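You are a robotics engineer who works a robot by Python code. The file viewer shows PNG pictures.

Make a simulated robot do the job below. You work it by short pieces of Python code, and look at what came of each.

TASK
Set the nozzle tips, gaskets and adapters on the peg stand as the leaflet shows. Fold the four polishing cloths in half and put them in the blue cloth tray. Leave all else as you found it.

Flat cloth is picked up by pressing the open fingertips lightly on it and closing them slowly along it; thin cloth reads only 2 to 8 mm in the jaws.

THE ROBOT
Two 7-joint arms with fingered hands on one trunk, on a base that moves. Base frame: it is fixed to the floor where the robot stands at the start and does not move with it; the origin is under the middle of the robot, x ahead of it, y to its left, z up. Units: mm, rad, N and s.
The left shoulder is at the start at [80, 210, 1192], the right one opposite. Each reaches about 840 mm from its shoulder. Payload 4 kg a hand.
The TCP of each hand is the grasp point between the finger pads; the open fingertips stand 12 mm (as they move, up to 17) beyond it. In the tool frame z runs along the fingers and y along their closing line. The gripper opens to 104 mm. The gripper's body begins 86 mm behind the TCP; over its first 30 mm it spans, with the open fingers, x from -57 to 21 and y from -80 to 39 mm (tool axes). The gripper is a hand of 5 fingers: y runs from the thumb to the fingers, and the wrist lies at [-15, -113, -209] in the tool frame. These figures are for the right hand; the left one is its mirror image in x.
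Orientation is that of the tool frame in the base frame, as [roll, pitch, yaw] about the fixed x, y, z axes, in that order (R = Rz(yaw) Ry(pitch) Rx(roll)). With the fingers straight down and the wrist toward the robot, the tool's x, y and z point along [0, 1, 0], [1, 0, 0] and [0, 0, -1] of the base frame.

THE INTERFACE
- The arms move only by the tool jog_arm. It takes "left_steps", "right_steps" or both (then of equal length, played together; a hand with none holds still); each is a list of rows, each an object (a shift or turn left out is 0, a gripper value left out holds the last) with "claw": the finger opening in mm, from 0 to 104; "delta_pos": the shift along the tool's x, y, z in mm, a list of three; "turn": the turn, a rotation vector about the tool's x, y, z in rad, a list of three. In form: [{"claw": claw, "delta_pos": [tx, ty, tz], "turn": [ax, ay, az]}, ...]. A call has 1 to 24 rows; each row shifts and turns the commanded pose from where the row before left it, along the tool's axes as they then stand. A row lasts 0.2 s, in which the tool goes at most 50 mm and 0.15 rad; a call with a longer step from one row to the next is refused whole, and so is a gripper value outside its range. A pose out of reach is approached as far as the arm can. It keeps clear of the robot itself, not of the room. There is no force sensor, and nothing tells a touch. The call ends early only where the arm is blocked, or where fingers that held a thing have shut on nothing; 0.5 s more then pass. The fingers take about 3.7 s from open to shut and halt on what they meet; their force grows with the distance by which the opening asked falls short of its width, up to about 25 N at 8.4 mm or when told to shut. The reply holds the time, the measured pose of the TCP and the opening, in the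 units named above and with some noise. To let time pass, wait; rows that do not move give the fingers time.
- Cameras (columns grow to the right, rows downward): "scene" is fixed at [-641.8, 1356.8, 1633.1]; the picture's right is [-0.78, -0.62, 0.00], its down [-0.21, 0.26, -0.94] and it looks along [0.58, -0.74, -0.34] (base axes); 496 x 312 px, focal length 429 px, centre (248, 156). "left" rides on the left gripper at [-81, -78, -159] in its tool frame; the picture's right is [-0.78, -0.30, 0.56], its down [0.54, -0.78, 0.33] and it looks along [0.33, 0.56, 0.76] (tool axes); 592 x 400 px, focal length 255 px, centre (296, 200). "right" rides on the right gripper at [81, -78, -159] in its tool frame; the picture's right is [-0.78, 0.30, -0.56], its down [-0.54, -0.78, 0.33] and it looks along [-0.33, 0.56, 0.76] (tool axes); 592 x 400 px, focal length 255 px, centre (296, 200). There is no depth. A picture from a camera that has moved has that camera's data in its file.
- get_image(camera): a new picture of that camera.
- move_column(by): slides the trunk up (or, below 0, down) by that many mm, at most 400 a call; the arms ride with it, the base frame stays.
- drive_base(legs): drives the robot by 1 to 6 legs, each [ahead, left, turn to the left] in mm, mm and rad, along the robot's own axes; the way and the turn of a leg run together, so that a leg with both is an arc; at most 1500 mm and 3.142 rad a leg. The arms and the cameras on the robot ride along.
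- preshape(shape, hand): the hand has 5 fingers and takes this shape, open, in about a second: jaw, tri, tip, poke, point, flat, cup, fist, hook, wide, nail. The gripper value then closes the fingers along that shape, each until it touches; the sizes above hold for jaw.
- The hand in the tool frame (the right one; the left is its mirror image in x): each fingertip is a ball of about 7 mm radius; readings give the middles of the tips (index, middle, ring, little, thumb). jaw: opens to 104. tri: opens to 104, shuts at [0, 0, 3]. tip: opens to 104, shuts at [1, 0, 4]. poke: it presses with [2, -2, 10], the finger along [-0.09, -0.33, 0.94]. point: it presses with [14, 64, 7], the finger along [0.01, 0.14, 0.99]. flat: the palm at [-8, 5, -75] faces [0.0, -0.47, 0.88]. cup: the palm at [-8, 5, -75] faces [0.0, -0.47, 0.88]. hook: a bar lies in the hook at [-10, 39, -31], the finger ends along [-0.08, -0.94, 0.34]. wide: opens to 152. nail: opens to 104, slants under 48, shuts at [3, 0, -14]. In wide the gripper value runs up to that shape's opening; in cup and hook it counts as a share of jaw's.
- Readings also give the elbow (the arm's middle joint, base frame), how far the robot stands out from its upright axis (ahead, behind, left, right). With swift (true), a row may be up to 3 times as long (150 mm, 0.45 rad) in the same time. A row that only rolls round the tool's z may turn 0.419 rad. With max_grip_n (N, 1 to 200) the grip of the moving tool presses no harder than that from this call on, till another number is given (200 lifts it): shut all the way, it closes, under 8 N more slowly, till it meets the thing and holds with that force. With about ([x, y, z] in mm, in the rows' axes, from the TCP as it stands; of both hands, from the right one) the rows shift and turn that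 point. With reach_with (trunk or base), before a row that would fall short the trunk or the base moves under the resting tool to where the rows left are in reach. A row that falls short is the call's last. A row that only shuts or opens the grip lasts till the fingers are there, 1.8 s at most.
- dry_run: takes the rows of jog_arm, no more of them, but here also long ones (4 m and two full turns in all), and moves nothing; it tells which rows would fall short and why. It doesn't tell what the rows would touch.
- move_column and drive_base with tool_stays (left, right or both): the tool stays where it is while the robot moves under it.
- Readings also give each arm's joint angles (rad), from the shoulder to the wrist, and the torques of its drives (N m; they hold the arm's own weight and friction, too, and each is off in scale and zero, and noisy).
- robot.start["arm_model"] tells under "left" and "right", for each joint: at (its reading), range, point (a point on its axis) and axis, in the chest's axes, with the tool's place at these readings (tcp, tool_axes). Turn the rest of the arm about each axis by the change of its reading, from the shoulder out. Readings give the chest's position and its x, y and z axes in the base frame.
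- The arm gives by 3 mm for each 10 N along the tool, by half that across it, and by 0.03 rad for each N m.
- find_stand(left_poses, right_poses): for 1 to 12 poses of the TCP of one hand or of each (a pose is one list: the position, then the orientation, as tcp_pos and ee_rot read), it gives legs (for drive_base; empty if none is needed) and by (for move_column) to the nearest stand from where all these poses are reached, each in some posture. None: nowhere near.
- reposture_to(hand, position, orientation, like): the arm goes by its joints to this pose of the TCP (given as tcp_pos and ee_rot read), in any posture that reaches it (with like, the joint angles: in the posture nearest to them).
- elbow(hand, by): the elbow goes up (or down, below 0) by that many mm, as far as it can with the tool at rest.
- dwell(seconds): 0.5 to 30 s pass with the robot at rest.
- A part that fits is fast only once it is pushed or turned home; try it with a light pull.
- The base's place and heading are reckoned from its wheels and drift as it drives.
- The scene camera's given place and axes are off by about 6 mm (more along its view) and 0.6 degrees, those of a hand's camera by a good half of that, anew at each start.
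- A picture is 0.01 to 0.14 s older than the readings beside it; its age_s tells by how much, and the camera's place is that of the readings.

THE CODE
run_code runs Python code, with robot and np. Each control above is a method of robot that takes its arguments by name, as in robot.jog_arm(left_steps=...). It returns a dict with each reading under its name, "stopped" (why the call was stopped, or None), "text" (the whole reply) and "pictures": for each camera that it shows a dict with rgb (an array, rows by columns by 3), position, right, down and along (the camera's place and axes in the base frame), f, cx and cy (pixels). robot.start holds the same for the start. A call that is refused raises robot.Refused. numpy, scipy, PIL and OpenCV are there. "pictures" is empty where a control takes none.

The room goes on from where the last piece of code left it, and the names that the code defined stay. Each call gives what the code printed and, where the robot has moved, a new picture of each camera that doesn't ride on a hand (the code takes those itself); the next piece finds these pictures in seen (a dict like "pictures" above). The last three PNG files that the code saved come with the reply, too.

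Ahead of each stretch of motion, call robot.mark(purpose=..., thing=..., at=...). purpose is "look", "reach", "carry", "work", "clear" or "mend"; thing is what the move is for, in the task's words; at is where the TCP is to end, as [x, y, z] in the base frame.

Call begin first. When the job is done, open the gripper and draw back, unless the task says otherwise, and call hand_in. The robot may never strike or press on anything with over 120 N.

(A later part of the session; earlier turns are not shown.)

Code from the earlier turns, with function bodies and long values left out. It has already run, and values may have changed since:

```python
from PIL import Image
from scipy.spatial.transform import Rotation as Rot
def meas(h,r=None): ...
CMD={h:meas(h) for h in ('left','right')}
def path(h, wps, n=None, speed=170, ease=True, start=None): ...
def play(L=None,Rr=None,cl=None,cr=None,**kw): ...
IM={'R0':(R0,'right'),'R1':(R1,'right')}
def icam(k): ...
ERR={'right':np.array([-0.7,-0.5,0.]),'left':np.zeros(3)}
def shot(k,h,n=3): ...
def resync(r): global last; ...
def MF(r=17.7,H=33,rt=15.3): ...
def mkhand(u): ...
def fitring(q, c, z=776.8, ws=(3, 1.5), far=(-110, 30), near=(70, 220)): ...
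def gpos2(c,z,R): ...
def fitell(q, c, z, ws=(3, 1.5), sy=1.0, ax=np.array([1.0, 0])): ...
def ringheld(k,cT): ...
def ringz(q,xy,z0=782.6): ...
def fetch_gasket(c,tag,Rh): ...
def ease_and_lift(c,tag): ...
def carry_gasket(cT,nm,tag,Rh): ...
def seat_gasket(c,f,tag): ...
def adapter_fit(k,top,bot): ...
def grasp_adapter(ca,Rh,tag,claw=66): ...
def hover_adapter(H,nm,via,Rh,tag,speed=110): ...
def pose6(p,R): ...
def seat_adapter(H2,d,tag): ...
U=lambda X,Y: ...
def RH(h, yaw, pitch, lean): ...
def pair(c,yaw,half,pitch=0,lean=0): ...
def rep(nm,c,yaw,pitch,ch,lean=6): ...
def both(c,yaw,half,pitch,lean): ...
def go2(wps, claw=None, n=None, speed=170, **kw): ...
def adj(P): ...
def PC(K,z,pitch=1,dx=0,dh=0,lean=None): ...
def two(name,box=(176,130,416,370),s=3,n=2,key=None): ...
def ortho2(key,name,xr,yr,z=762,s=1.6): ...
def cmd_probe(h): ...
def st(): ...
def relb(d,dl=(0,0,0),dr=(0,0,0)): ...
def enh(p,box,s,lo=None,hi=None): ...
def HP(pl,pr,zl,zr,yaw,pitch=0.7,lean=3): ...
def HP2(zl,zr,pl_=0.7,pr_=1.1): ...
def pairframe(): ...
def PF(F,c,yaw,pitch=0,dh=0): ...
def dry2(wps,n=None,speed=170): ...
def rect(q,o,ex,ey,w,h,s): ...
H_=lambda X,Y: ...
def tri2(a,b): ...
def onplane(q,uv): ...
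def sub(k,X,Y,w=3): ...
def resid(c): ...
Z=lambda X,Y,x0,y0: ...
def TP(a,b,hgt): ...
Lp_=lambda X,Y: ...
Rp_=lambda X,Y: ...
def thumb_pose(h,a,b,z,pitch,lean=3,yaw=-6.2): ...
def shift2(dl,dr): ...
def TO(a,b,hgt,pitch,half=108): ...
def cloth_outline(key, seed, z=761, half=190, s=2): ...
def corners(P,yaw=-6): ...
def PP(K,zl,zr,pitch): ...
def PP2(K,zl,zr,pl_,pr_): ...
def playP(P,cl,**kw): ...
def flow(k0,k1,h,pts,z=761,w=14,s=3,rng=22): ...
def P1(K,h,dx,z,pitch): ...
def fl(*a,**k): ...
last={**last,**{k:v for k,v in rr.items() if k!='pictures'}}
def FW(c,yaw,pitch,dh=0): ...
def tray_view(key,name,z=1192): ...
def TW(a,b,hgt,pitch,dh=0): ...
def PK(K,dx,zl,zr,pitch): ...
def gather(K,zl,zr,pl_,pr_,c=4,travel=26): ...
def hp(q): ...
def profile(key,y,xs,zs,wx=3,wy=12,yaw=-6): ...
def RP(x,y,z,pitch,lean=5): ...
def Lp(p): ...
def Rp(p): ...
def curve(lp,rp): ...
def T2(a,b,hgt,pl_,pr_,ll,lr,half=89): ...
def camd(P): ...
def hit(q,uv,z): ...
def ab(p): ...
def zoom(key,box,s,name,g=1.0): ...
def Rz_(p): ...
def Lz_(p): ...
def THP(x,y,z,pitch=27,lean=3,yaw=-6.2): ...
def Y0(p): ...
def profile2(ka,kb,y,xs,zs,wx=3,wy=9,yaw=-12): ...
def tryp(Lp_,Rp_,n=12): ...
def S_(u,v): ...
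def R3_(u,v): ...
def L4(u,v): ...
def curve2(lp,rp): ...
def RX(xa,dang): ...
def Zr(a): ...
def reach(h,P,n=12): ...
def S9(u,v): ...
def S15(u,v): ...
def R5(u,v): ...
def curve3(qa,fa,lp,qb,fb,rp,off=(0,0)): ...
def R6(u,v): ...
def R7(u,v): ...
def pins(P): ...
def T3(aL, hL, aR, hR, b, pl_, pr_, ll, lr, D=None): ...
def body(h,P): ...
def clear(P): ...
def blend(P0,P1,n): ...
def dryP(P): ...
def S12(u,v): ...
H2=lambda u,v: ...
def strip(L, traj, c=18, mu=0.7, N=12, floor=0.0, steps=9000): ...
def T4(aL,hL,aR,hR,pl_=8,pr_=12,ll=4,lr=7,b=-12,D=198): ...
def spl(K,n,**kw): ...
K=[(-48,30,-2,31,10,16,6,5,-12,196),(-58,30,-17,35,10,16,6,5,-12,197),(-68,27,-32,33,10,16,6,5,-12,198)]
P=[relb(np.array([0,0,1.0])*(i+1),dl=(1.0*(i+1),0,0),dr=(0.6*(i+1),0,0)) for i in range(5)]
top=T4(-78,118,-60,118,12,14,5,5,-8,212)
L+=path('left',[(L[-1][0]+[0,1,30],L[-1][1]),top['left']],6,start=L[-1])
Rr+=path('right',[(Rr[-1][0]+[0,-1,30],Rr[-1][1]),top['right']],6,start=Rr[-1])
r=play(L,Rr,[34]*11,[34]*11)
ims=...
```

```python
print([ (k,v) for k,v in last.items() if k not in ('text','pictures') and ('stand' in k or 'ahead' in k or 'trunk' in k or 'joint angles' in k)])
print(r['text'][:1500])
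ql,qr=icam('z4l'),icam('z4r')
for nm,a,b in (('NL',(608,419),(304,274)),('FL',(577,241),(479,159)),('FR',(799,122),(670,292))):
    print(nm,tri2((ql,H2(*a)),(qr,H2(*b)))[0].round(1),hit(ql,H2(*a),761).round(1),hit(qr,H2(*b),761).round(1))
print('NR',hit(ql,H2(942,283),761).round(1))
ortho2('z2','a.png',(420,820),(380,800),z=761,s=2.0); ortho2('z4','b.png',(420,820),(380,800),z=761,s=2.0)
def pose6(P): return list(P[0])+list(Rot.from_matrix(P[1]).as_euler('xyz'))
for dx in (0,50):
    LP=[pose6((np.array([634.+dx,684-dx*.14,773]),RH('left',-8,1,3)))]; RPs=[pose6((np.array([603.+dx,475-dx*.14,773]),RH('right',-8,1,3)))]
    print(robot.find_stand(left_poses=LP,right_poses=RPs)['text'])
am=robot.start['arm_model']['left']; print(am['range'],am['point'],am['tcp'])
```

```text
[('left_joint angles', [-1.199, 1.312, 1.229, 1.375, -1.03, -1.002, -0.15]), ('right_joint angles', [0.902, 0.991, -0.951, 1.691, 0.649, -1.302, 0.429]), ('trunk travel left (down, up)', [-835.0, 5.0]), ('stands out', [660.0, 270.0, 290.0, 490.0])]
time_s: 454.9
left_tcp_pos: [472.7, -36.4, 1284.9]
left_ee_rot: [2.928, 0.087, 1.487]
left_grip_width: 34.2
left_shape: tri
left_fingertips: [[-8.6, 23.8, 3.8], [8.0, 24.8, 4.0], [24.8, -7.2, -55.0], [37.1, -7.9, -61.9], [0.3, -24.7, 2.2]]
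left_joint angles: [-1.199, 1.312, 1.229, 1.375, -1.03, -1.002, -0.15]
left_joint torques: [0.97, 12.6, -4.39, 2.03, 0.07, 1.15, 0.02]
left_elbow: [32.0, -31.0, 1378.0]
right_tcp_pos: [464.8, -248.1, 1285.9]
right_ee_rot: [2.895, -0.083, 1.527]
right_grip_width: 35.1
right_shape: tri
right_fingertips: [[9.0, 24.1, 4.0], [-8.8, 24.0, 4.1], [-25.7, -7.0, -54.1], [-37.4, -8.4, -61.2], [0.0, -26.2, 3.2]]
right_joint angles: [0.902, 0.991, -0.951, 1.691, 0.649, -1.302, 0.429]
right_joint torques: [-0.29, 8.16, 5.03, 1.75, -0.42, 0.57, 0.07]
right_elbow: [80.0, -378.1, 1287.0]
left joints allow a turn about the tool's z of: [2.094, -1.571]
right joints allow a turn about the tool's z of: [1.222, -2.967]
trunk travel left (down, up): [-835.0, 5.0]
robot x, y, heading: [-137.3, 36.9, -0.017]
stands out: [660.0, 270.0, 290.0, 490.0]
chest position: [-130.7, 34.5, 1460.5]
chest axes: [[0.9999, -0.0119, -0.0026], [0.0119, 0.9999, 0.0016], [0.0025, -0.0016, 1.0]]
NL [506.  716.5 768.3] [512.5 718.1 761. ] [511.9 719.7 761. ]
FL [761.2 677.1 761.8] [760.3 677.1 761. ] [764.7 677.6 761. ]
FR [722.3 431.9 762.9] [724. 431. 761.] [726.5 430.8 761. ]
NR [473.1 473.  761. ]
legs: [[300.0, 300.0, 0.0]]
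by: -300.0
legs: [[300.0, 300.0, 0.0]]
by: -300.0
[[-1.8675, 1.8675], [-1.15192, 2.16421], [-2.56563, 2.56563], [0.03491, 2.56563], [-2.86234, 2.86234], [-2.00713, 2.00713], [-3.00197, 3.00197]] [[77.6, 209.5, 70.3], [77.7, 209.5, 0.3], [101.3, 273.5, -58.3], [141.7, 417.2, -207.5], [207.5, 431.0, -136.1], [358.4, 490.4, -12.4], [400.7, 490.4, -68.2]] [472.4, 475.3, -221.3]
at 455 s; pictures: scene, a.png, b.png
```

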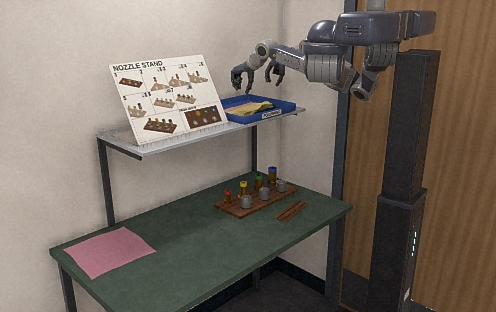

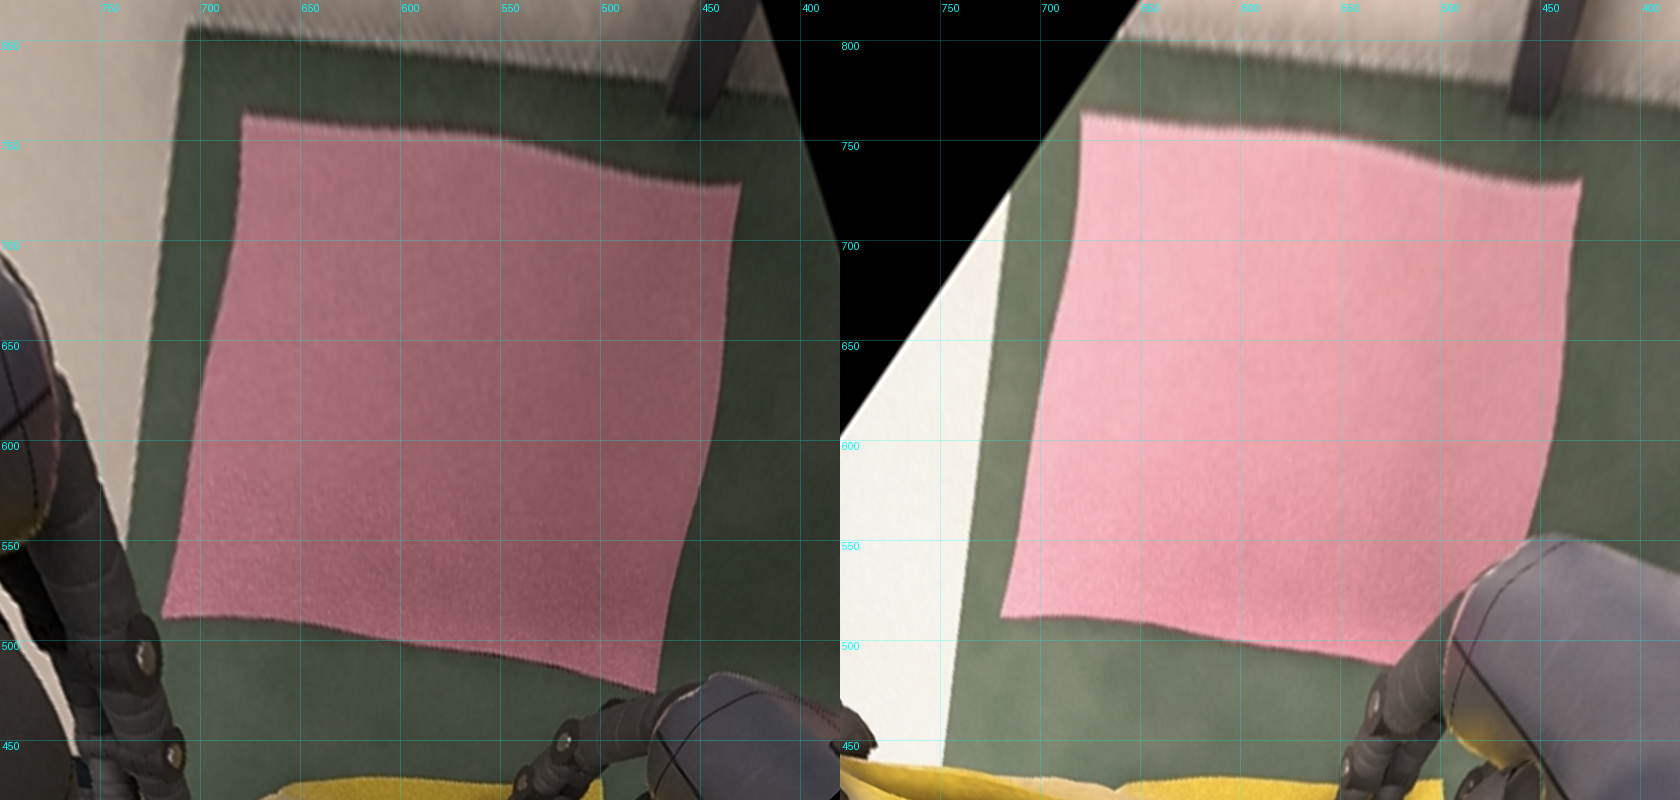

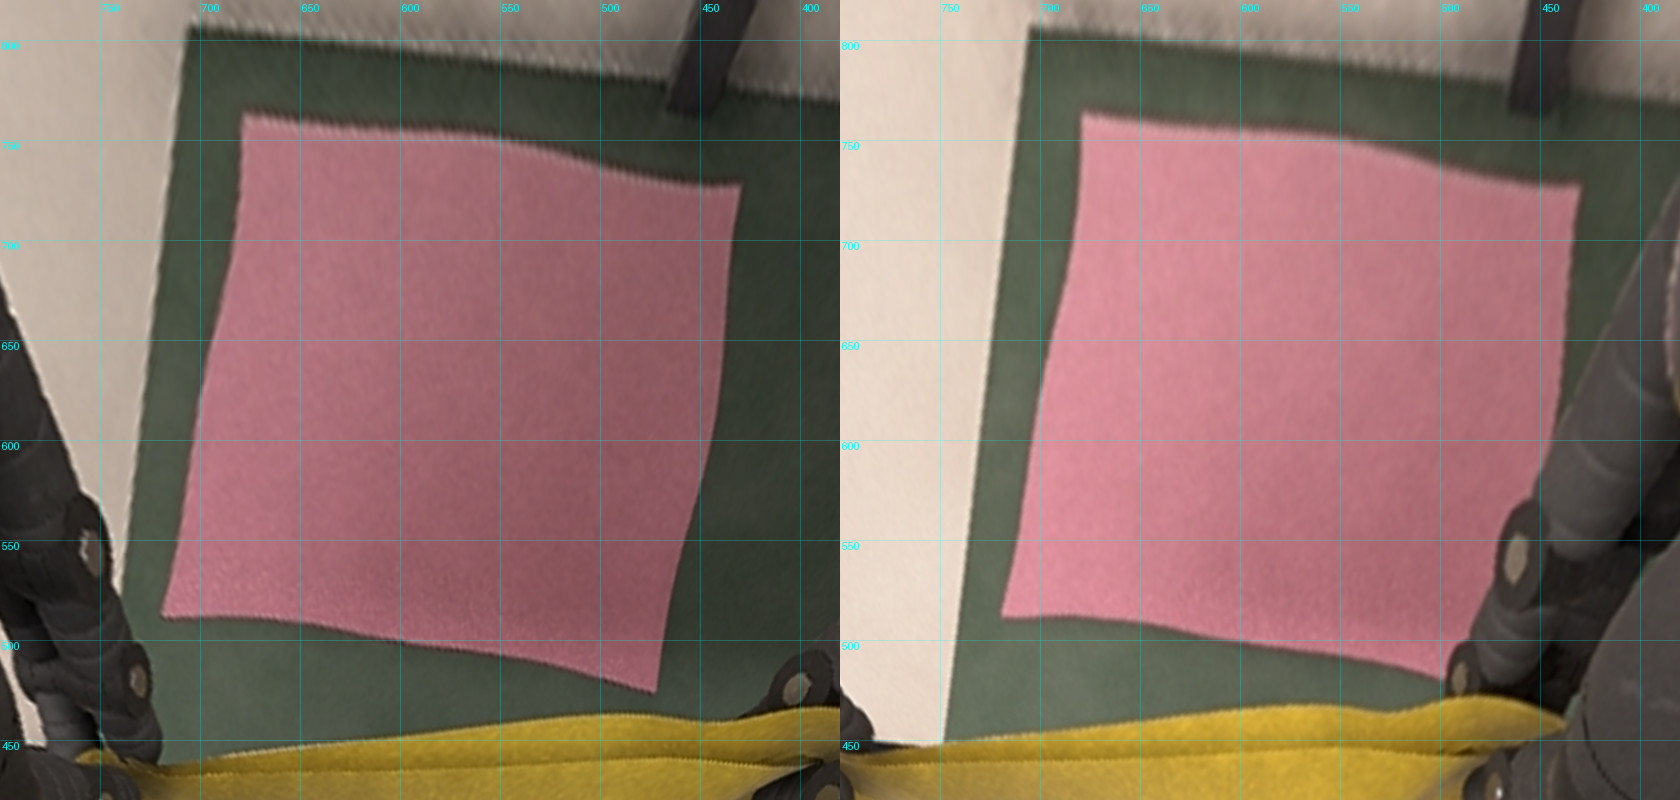

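```python
W=[pair([385,-135,1290],-6,107,10,4),pair([280,-40,1272],-6,107,8,4),pair([222,115,1245],-8,107,6,4)]
ok=dry2(W,None,230)
if ok:
    robot.mark(purpose='clear',thing='yellow polishing cloth',at=W[-1]['right'][0].round().tolist())
    r=go2(W,90,None,230); st(); print(r['left_joint angles'],r['right_joint angles'],r['stands out'])
```

```text
10 every row is in reach

Traceback (most recent call last):
  File "code224", line 5, in <module>
    r=go2(W,90,None,230); st(); print(r['left_joint angles'],r['right_joint angles'],r['stands out'])
  File "code117", line 5, in go2
    return play(L,Rr,claw,claw,**kw)
  File "code9", line 49, in play
    r=robot.jog_arm(**a,**kw)
Refused: row 5 steps farther than a row can; nothing moved
at 455 s; pictures: scene
```

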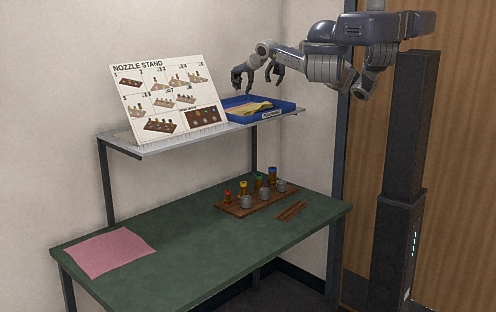

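```python
robot.mark(purpose='clear',thing='yellow polishing cloth',at=W[-1]['right'][0].round().tolist())
r=go2(W,90,12); st(); print(r['left_joint angles'],r['right_joint angles'],r['stands out'])
```

```text
left tcp [ 236.6  223.2 1244.4] err [-0.29  2.24 -0.6 ] roterr(mrad) [-4. -3. -1.] grip 89.9 elbow [50.0, 5.0, 1312.0]
right tcp [ 206.2   11.6 1245.3] err [-0.91  2.56  0.3 ] roterr(mrad) [ 1. -2.  0.] grip 89.9 elbow [232.0, -249.0, 1420.0]
t 458.3 stopped None chest [-131.3, 36.8, 1460.0]
left [-0.3  2.2 -0.6] [[287.0, 206.5, 1245.6], [288.7, 223.3, 1246.0], [185.2, 230.3, 1236.0]] [[-9.2, 52.1, 5.1], [7.6, 51.5, 3.4], [0.1, -52.5, 2.7]]
right [-0.9  2.6  0.3] [[259.1, 12.9, 1247.6], [256.1, -4.5, 1245.9], [153.5, 19.6, 1236.3]] [[8.4, 52.1, 3.9], [-9.3, 51.4, 4.2], [0.4, -54.0, 3.3]]
[-1.08, 1.058, 1.534, 2.471, -0.464, -1.841, -1.141] [0.175, 1.435, -1.611, 2.279, 0.756, -2.0, 2.079] [440.0, 270.0, 300.0, 340.0]
at 458 s; pictures: scene
```

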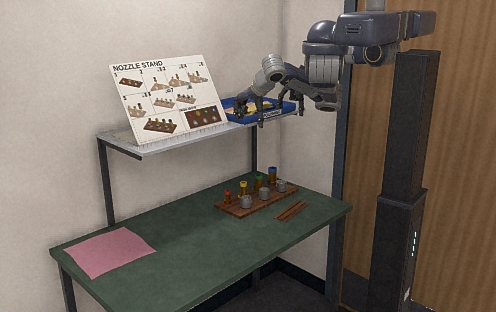

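```python
robot.mark(purpose='reach',thing='pink polishing cloth',at=[293,410,865])
r=robot.drive_base(legs=[[80,412,0.012]]); resync(r); print(r['right_elbow'],r['left_elbow'])
if r['right_elbow'][0]<340 and not r['stopped']:
    r=robot.move_column(by=-380); resync(r); print(r['right_elbow'],r['left_elbow'])
shot('p0l','left',4); shot('p0r','right',4)
ims=[Image.fromarray((255*(IM['p0'+k][0]['rgb']/255.)**0.9).astype(np.uint8)).resize((888,600),Image.BICUBIC) for k in 'lr']
I=Image.new('RGB',(1776,600)); I.paste(ims[0],(0,0)); I.paste(ims[1],(888,0)); I.save('b.png')
ortho2('p0','a.png',(420,820),(380,800),z=761,s=2.0)
```

```text
base [-50.8, 443.1, -0.004] stopped None L [321.5, 626.8, 1244.5] [3.035, 0.071, 1.427] R [292.4, 415.0, 1244.8] [3.035, -0.069, 1.444] chest [-45.8, 438.9, 1460.0]
[318.0, 153.0, 1420.0] [135.0, 407.0, 1312.0]
base [-50.8, 443.1, -0.004] stopped None L [320.6, 625.5, 865.5] [3.035, 0.069, 1.429] R [291.8, 414.3, 865.2] [3.035, -0.071, 1.444] chest [-46.9, 437.4, 1080.8]
[318.0, 153.0, 1041.0] [135.0, 407.0, 932.0]
at 467 s; pictures: scene, b.png, a.png
```

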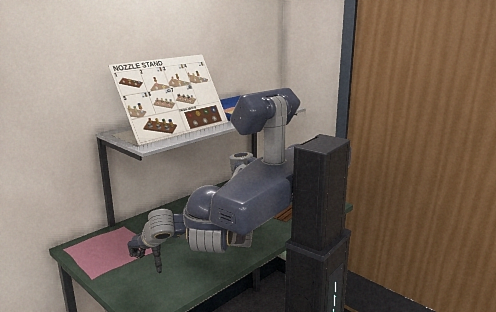

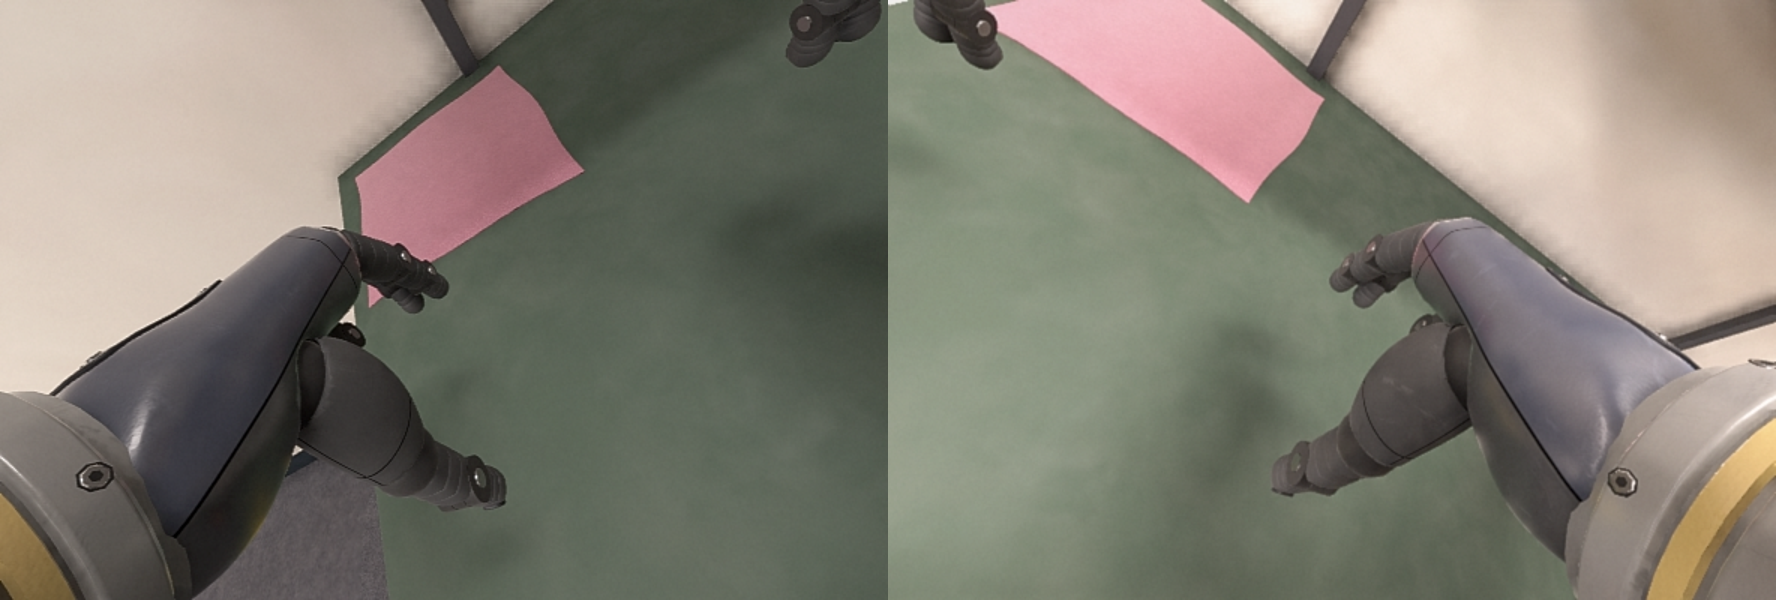

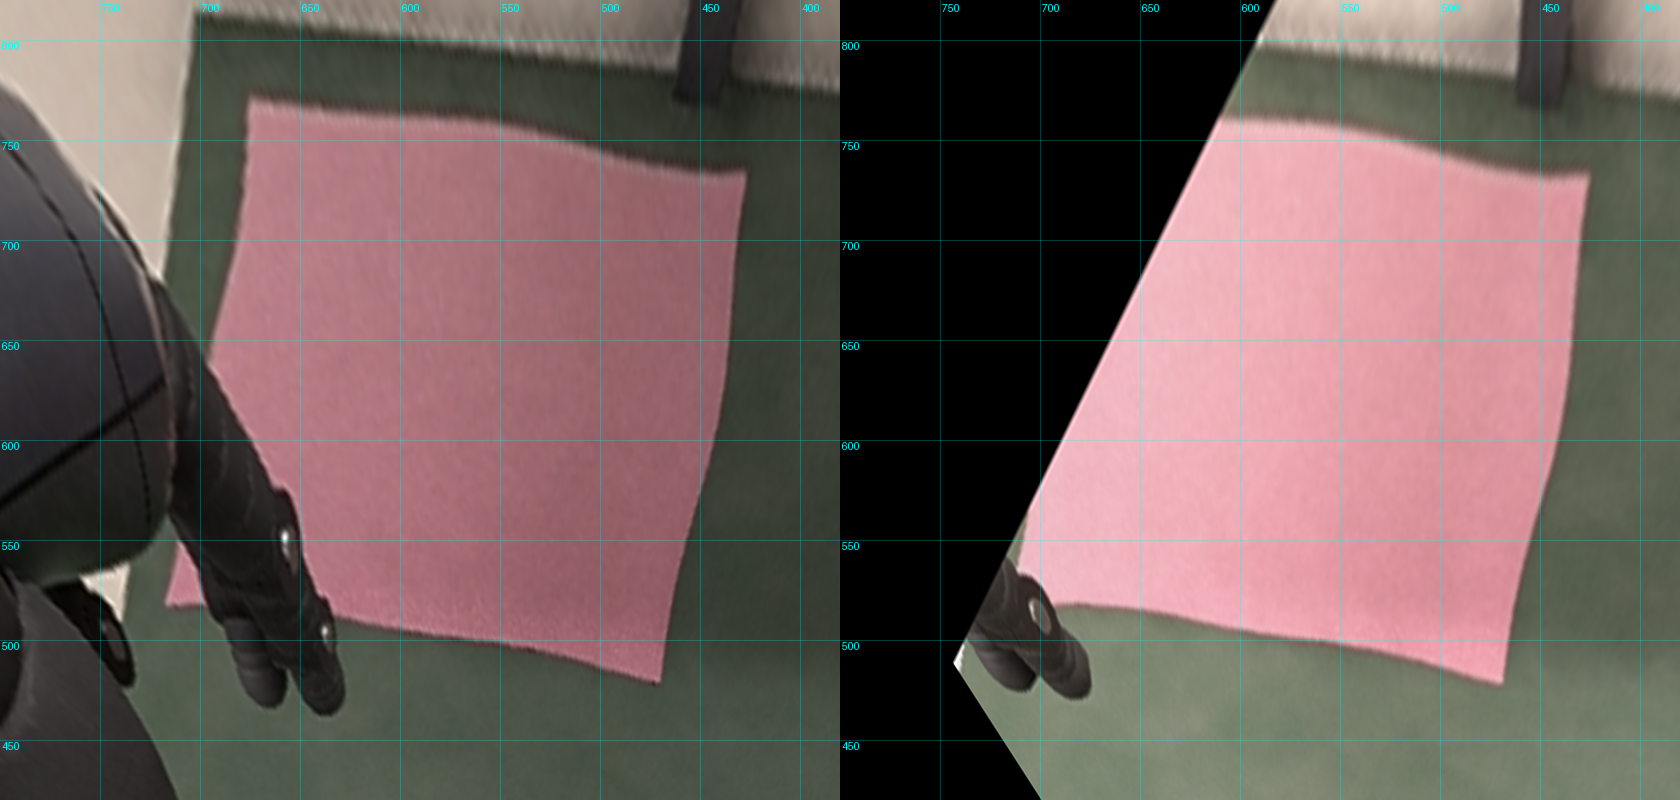

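```python
KP={'pl':np.array([640.,672.5]),'pr':np.array([608.5,463.]),'yaw':-8.6}
cP=(KP['pl']+KP['pr'])/2; hf=np.linalg.norm(KP['pl']-KP['pr'])/2; print(cP,hf)
W1=pair([470,552,826],-8.6,hf+1,4,4); W2=pair([585,570,800],-8.6,hf,2,3); W3=pair([cP[0],cP[1],783],-8.6,hf,1,3)
Lp_=path('left',[w['left'] for w in (W1,W2,W3)],13); Rp_=path('right',[w['right'] for w in (W1,W2,W3)],13)
P=[{'left':a,'right':b} for a,b in zip(Lp_,Rp_)]
ok=dryP(P+[pair([cP[0]+52,cP[1]-8,772],-8.6,hf,1,3)])
print([p_['right'][0].round().tolist() for p_ in P])
```

```text
[624.25 567.75] 105.92745158833947
every row is in reach

[[301.0, 416.0, 863.0], [321.0, 421.0, 858.0], [350.0, 426.0, 851.0], [379.0, 432.0, 844.0], [407.0, 438.0, 837.0], [436.0, 443.0, 830.0], [465.0, 448.0, 824.0], [494.0, 455.0, 818.0], [523.0, 460.0, 812.0], [552.0, 464.0, 805.0], [580.0, 465.0, 796.0], [600.0, 464.0, 787.0], [608.0, 463.0, 783.0]]
at 467 s; pictures: scene
```

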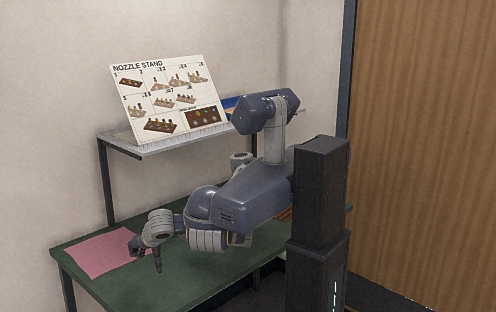

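```python
robot.mark(purpose='reach',thing='pink polishing cloth',at=P[-1]['right'][0].round().tolist())
r=playP(P,None); st(); print(r['left_joint angles'],r['right_joint angles'])
shot('p1l','left',4); shot('p1r','right',4)
ims=[Image.fromarray((255*(IM['p1'+k][0]['rgb']/255.)**0.9).astype(np.uint8)).resize((888,600),Image.BICUBIC) for k in 'lr']
I=Image.new('RGB',(1776,600)); I.paste(ims[0],(0,0)); I.paste(ims[1],(888,0)); I.save('b.png')
ortho2('p1','a.png',(440,800),(390,750),z=761,s=2.2)
for y in (510,570,630): print(y,profile('p1',y,np.arange(540,740,20),np.arange(755,775,0.5),wx=8,wy=12,yaw=-8))
```

```text
left tcp [640.8 672.5 782.1] err [ 0.71  0.01 -0.9 ] roterr(mrad) [-4.  0. -2.] grip 90.2 elbow [288.0, 533.0, 969.0]
right tcp [608.5 462.5 783.1] err [ 0.09 -0.51  0.1 ] roterr(mrad) [ 1. -2.  0.] grip 89.9 elbow [326.0, 203.0, 1037.0]
t 470.3 stopped None chest [-45.0, 438.0, 1079.8]
left [ 0.7  0.  -0.9] [[690.9, 655.2, 778.4], [692.9, 672.0, 779.2], [589.0, 680.4, 778.5]] [[-9.2, 52.1, 5.1], [7.6, 51.5, 3.4], [0.1, -52.5, 2.7]]
right [ 0.1 -0.5  0.1] [[661.4, 463.2, 780.7], [658.1, 445.9, 779.4], [555.3, 471.1, 778.8]] [[8.4, 52.1, 3.9], [-9.3, 51.4, 4.2], [0.4, -54.0, 3.3]]
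[-0.344, 1.211, 1.276, 1.011, -0.599, -1.169, -0.826] [0.007, 1.421, -1.656, 0.942, 0.866, -1.11, 1.307]
510 [(540, 755.0, 0.0), (560, 755.0, 0.0), (580, 758.0, 0.11), (600, 758.0, 0.2), (620, 758.0, 0.22), (640, 758.5, 0.17), (660, 759.0, 0.2), (680, 759.5, 0.25), (700, 758.0, 0.19), (720, 772.5, 0.41)]
570 [(540, 759.0, 0.21), (560, 759.0, 0.12), (580, 759.5, 0.11), (600, 759.0, 0.17), (620, 771.5, 0.08), (640, 773.0, 0.15), (660, 757.5, 0.1), (680, 774.5, 0.13), (700, 759.0, 0.2), (720, 755.0, 0.22)]
630 [(540, 755.0, 0.0), (560, 755.0, 0.03), (580, 774.5, 0.04), (600, 771.5, 0.0), (620, 761.5, 0.05), (640, 766.5, 0.11), (660, 773.5, 0.07), (680, 765.0, 0.05), (700, 758.5, 0.1), (720, 767.5, 0.12)]
at 470 s; pictures: scene, b.png, a.png
```

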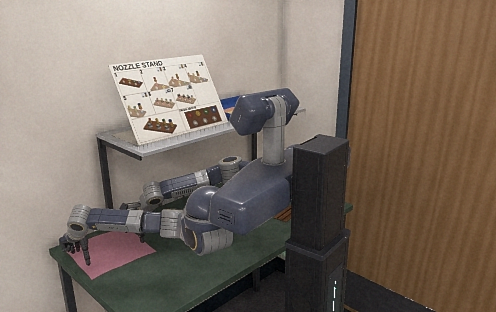

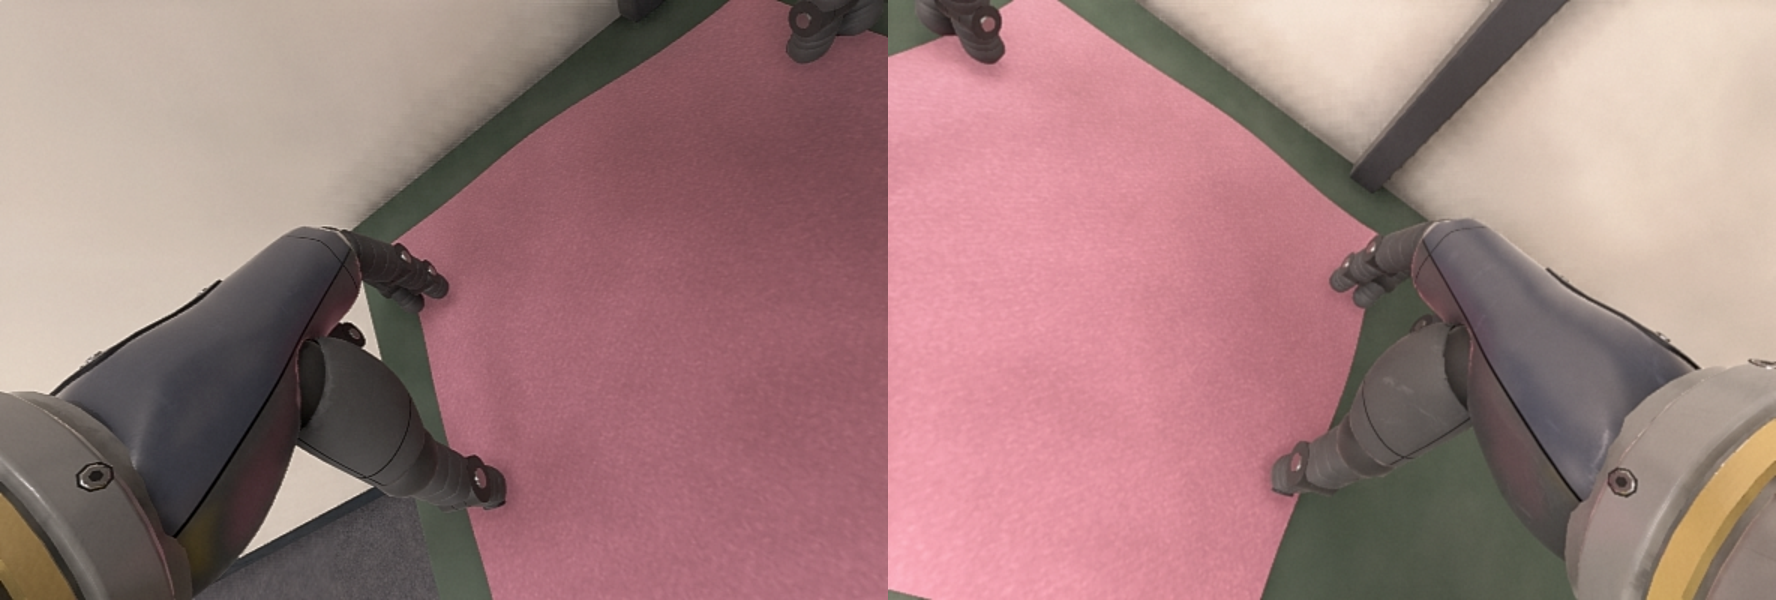

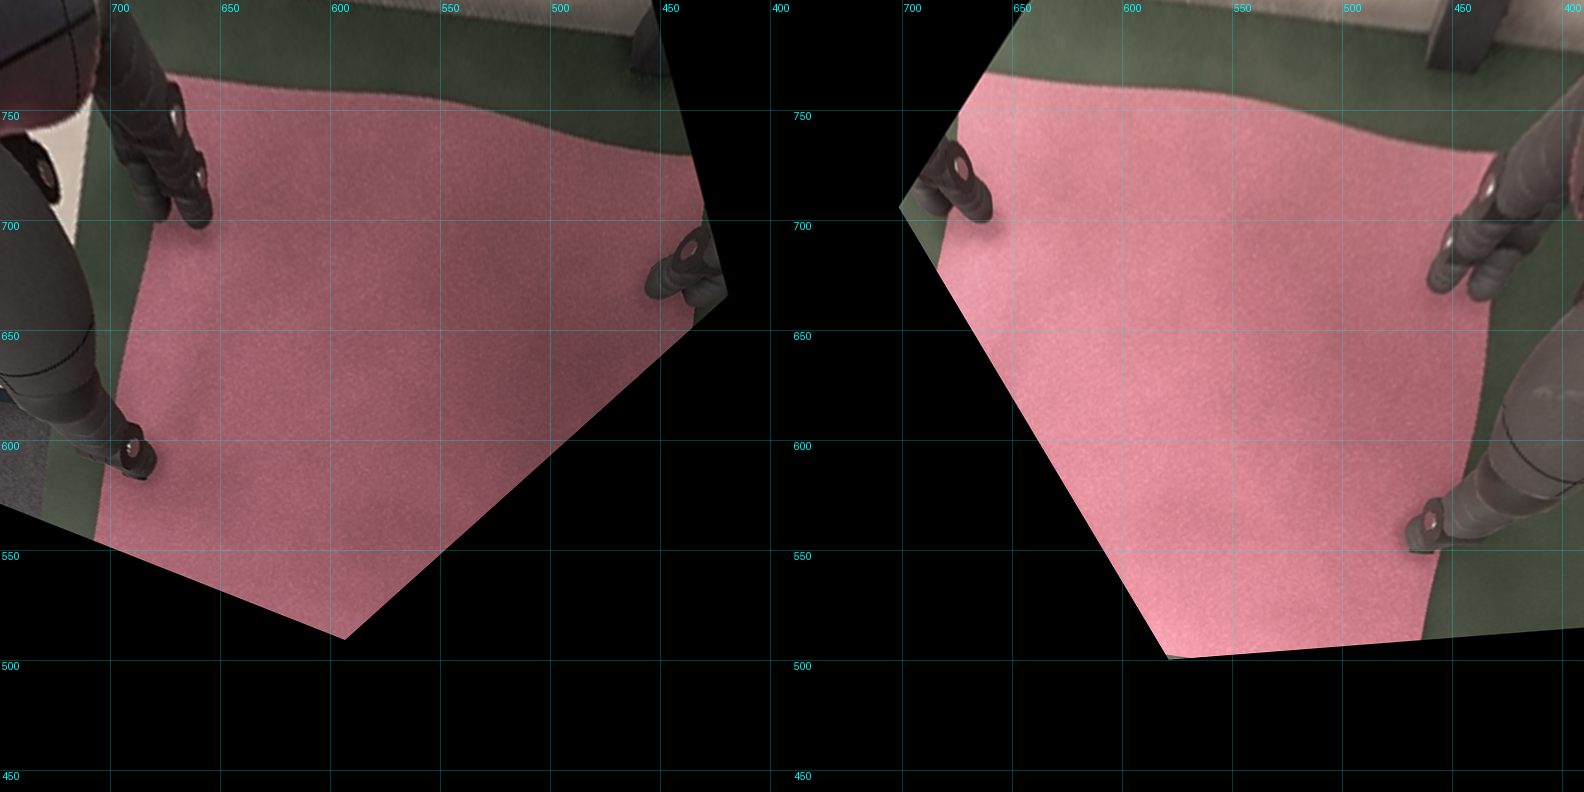

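```python
for h in ('left','right'): ERR[h]=meas(h)[0]-CMD[h][0]
KP={'pl':np.array([642.,671.5]),'pr':np.array([608.5,463.]),'yaw':-8.6}
T0={h:np.array(last[h+'_fingertips']) for h in ('left','right')}; TQ0={h:np.array(last[h+'_joint torques']) for h in ('left','right')}
L=[P1(KP,'left',1,z,1.0) for z in (777,773.5,771.8)]; Rr=[P1(KP,'right',1,z,0.7) for z in (778,774.3,772.5)]
robot.mark(purpose='reach',thing='pink polishing cloth',at=Rr[-1][0].round().tolist())
r=play(L,Rr,None,None,max_grip_n=13); st()
for h in ('left','right'): print(h,(meas(h)[0]-CMD[h][0]-ERR[h]).round(1),(np.array(last[h+'_fingertips'])-T0[h])[[0,1,4]].round(1).tolist(),(np.array(last[h+'_joint torques'])-TQ0[h]).round(2))
```

```text
left tcp [642.6 670.  772.6] err [ 0.32 -1.34 -0.1 ] roterr(mrad) [-4.  0. -2.] grip 89.9 elbow [286.0, 535.0, 965.0]
right tcp [609.9 462.  773. ] err [ 0.5  -1.36  0.6 ] roterr(mrad) [-5. -1. -0.] grip 89.3 elbow [326.0, 207.0, 1035.0]
t 472.3 stopped None chest [-45.3, 437.9, 1079.9]
left [ 0.3 -1.3 -0.1] [[692.7, 652.7, 768.9], [695.2, 671.0, 769.3], [590.8, 677.9, 769.0]] [[-9.2, 52.1, 5.1], [9.2, 51.8, 3.7], [0.1, -52.5, 2.7]]
right [ 0.5 -1.4  0.6] [[662.7, 462.7, 770.2], [659.4, 445.3, 769.1], [556.6, 470.6, 769.0]] [[8.4, 52.1, 3.9], [-9.3, 51.4, 4.2], [0.4, -54.0, 3.3]]
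left [-0.4 -1.4  0.8] [[0.0, 0.0, 0.0], [1.6, 0.3, 0.3], [0.0, 0.0, 0.0]] [-0.6  -0.11  0.28 -0.18 -0.03 -0.09 -0.05]
right [ 0.4 -0.9  0.5] [[0.0, 0.0, 0.0], [0.0, 0.0, 0.0], [0.0, 0.0, 0.0]] [-0.66 -0.54 -0.71  0.2   0.17 -0.03  0.06]
at 472 s; pictures: scene
```

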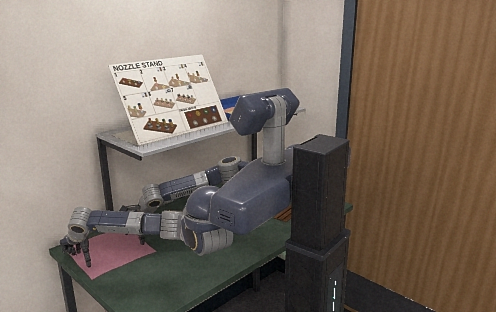

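```python
zl,zr=770.7,771.2
dx=np.r_[0,np.arange(1,7)*17/6]
L=[P1(KP,'left',1+d,zl,1.0) for d in dx]; Rr=[P1(KP,'right',1+d,zr,0.8) for d in dx]
cl=[None]+[56]*6
robot.mark(purpose='work',thing='pink polishing cloth',at=P1(KP,'right',51,zr,0.8)[0].round().tolist())
r=play(L,Rr,cl,cl); st()
for h in ('left','right'): print(h,(meas(h)[0]-CMD[h][0]-ERR[h]).round(1))
shot('p2l','left',4); shot('p2r','right',4)
two('b.png',box=(130,110,400,400),s=3,n=3)
ortho2('p2','a.png',(440,800),(390,750),z=760,s=2.2)
```

```text
left tcp [658.9 667.1 772.5] err [-0.19 -1.69  0.9 ] roterr(mrad) [-3.  2. -2.] grip 34.2 elbow [293.0, 546.0, 970.0]
right tcp [626.8 459.4 772.8] err [ 0.59 -1.42  1.7 ] roterr(mrad) [-6. -1. -1.] grip 35.4 elbow [326.0, 216.0, 1033.0]
t 474.2 stopped None chest [-45.9, 437.8, 1080.0]
left [-0.2 -1.7  0.9] [[681.0, 655.7, 769.5], [684.6, 672.2, 768.1], [636.2, 670.7, 770.2]] [[-7.7, 23.5, 3.8], [9.2, 24.6, 4.3], [0.2, -23.0, 1.9]]
right [ 0.6 -1.4  1.7] [[652.1, 464.4, 770.7], [650.3, 446.9, 770.2], [606.5, 462.3, 770.7]] [[8.6, 24.2, 2.9], [-9.0, 25.1, 2.6], [-0.3, -20.5, 1.8]]
left [-0.9 -1.7  1.8]
right [ 0.5 -0.9  1.6]
at 474 s; pictures: scene, b.png, a.png
```

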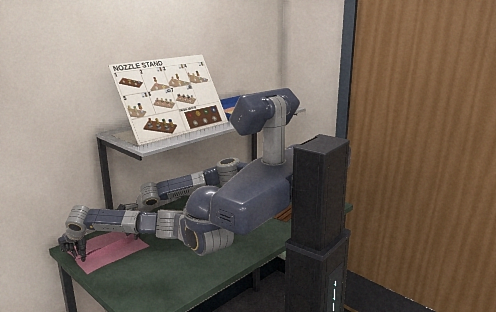

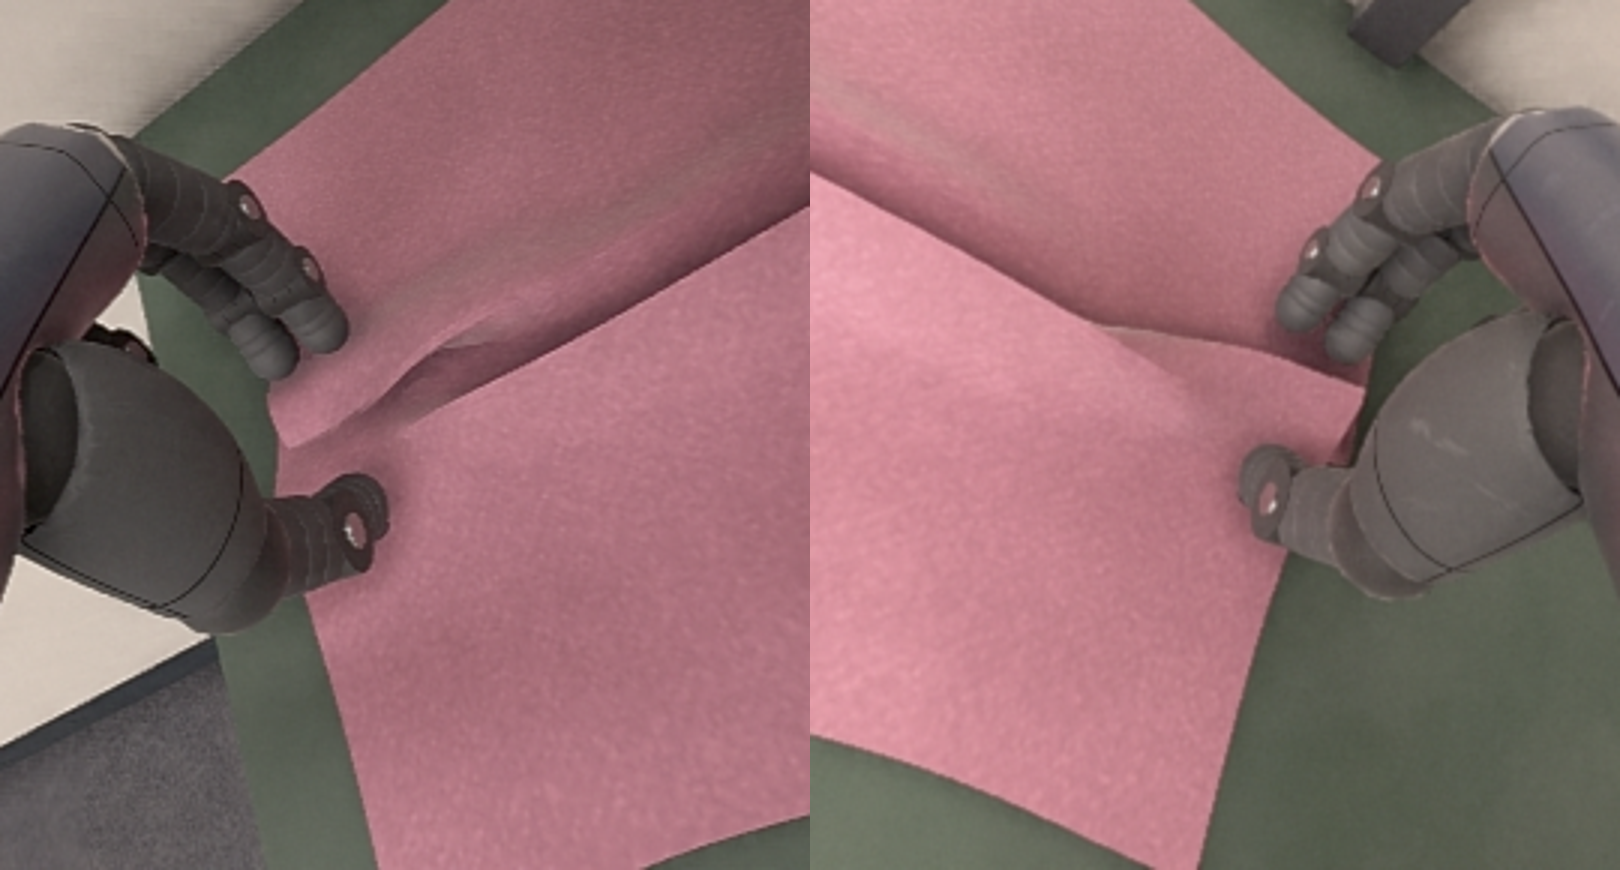

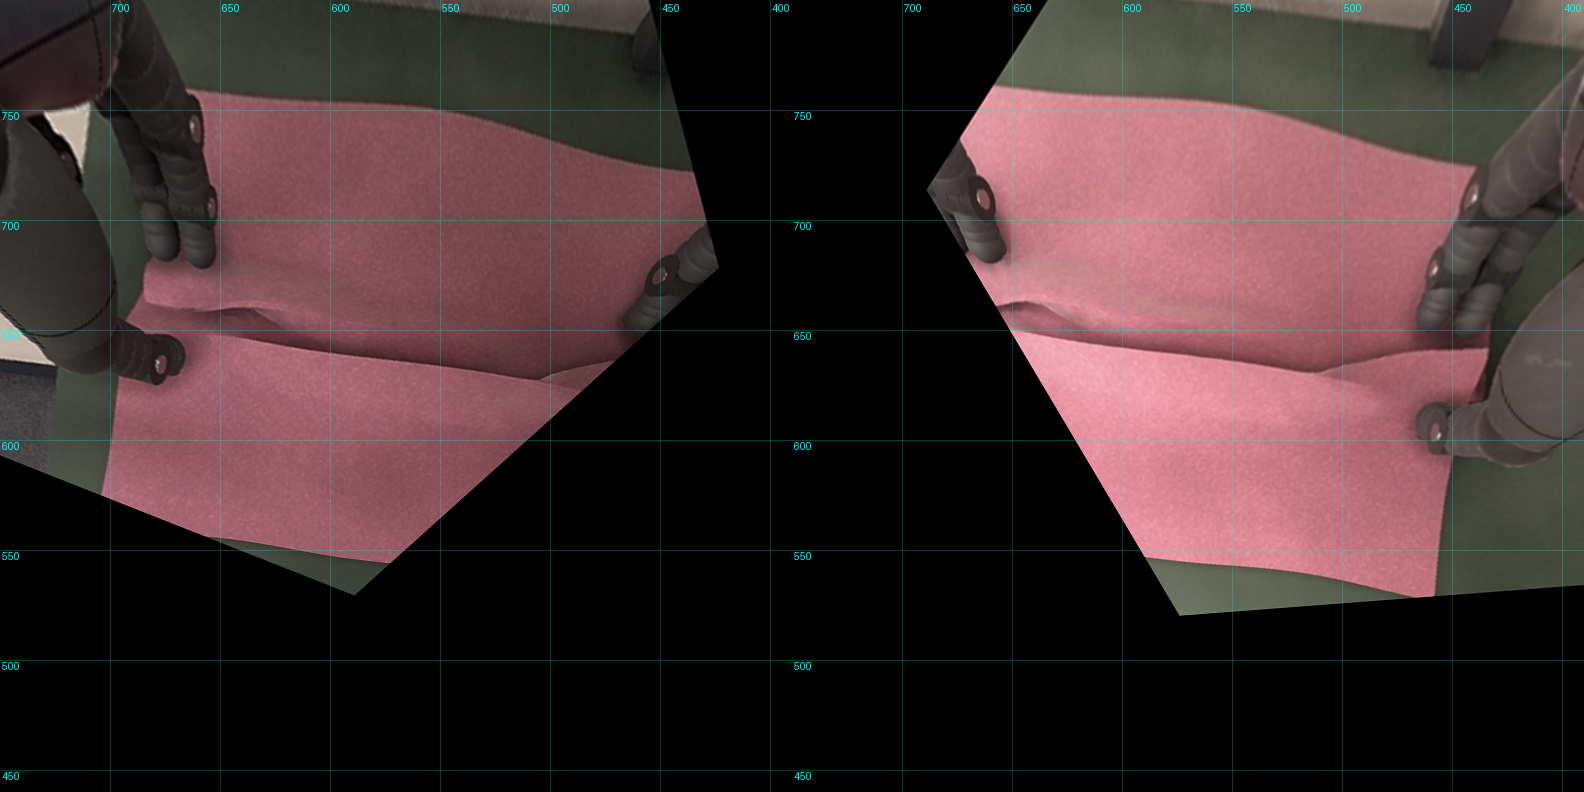

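```python
shot('p2l','left',8); shot('p2r','right',8)
zoom('p2l',(250,170,400,310),8,'a.png',0.9); zoom('p2r',(190,170,340,310),8,'b.png',0.9)
for y in (500,540,580,620,645):
    print(y,[(a,b,c) for a,b,c in profile('p2',y,np.arange(590,690,5),np.arange(755,800,1.0),wx=3,wy=9,yaw=-8) if c>0.4])
print(r['text'][:600])
```

```text
500 [(625, 780.0, 0.84), (630, 781.0, 0.84)]
540 [(660, 771.0, 0.42)]
580 []
620 [(640, 795.0, 0.43), (645, 791.0, 0.68), (650, 785.0, 0.45)]
645 [(645, 782.0, 0.64), (650, 780.0, 0.78), (655, 780.0, 0.82), (670, 771.0, 0.56), (675, 767.0, 0.57), (680, 765.0, 0.66), (685, 762.0, 0.67)]
time_s: 474.2
left_tcp_pos: [658.9, 667.1, 772.5]
left_ee_rot: [3.126, 0.056, 1.418]
left_grip_width: 34.2
left_shape: tri
left_fingertips: [[-7.7, 23.5, 3.8], [9.2, 24.6, 4.3], [25.0, -5.7, -61.8], [37.2, -7.0, -67.7], [0.2, -23.0, 1.9]]
left_joint angles: [-0.295, 1.216, 1.255, 0.881, -0.611, -1.103, -0.773]
left_joint torques: [0.73, 14.55, -2.12, 2.5, 0.38, 0.75, 0.05]
left_elbow: [293.0, 546.0, 970.0]
right_tcp_pos: [626.8, 459.4, 772.8]
right_ee_rot: [3.126, -0.047, 1.421]
right_grip_width: 35.4
right_shape: tri
right_fingertips: [[8.6, 24.2, 2.9], [-9.0, 25.1, 2.6], [-24.4, -7.9, -62.0]
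at 474 s; pictures: a.png, b.png
```

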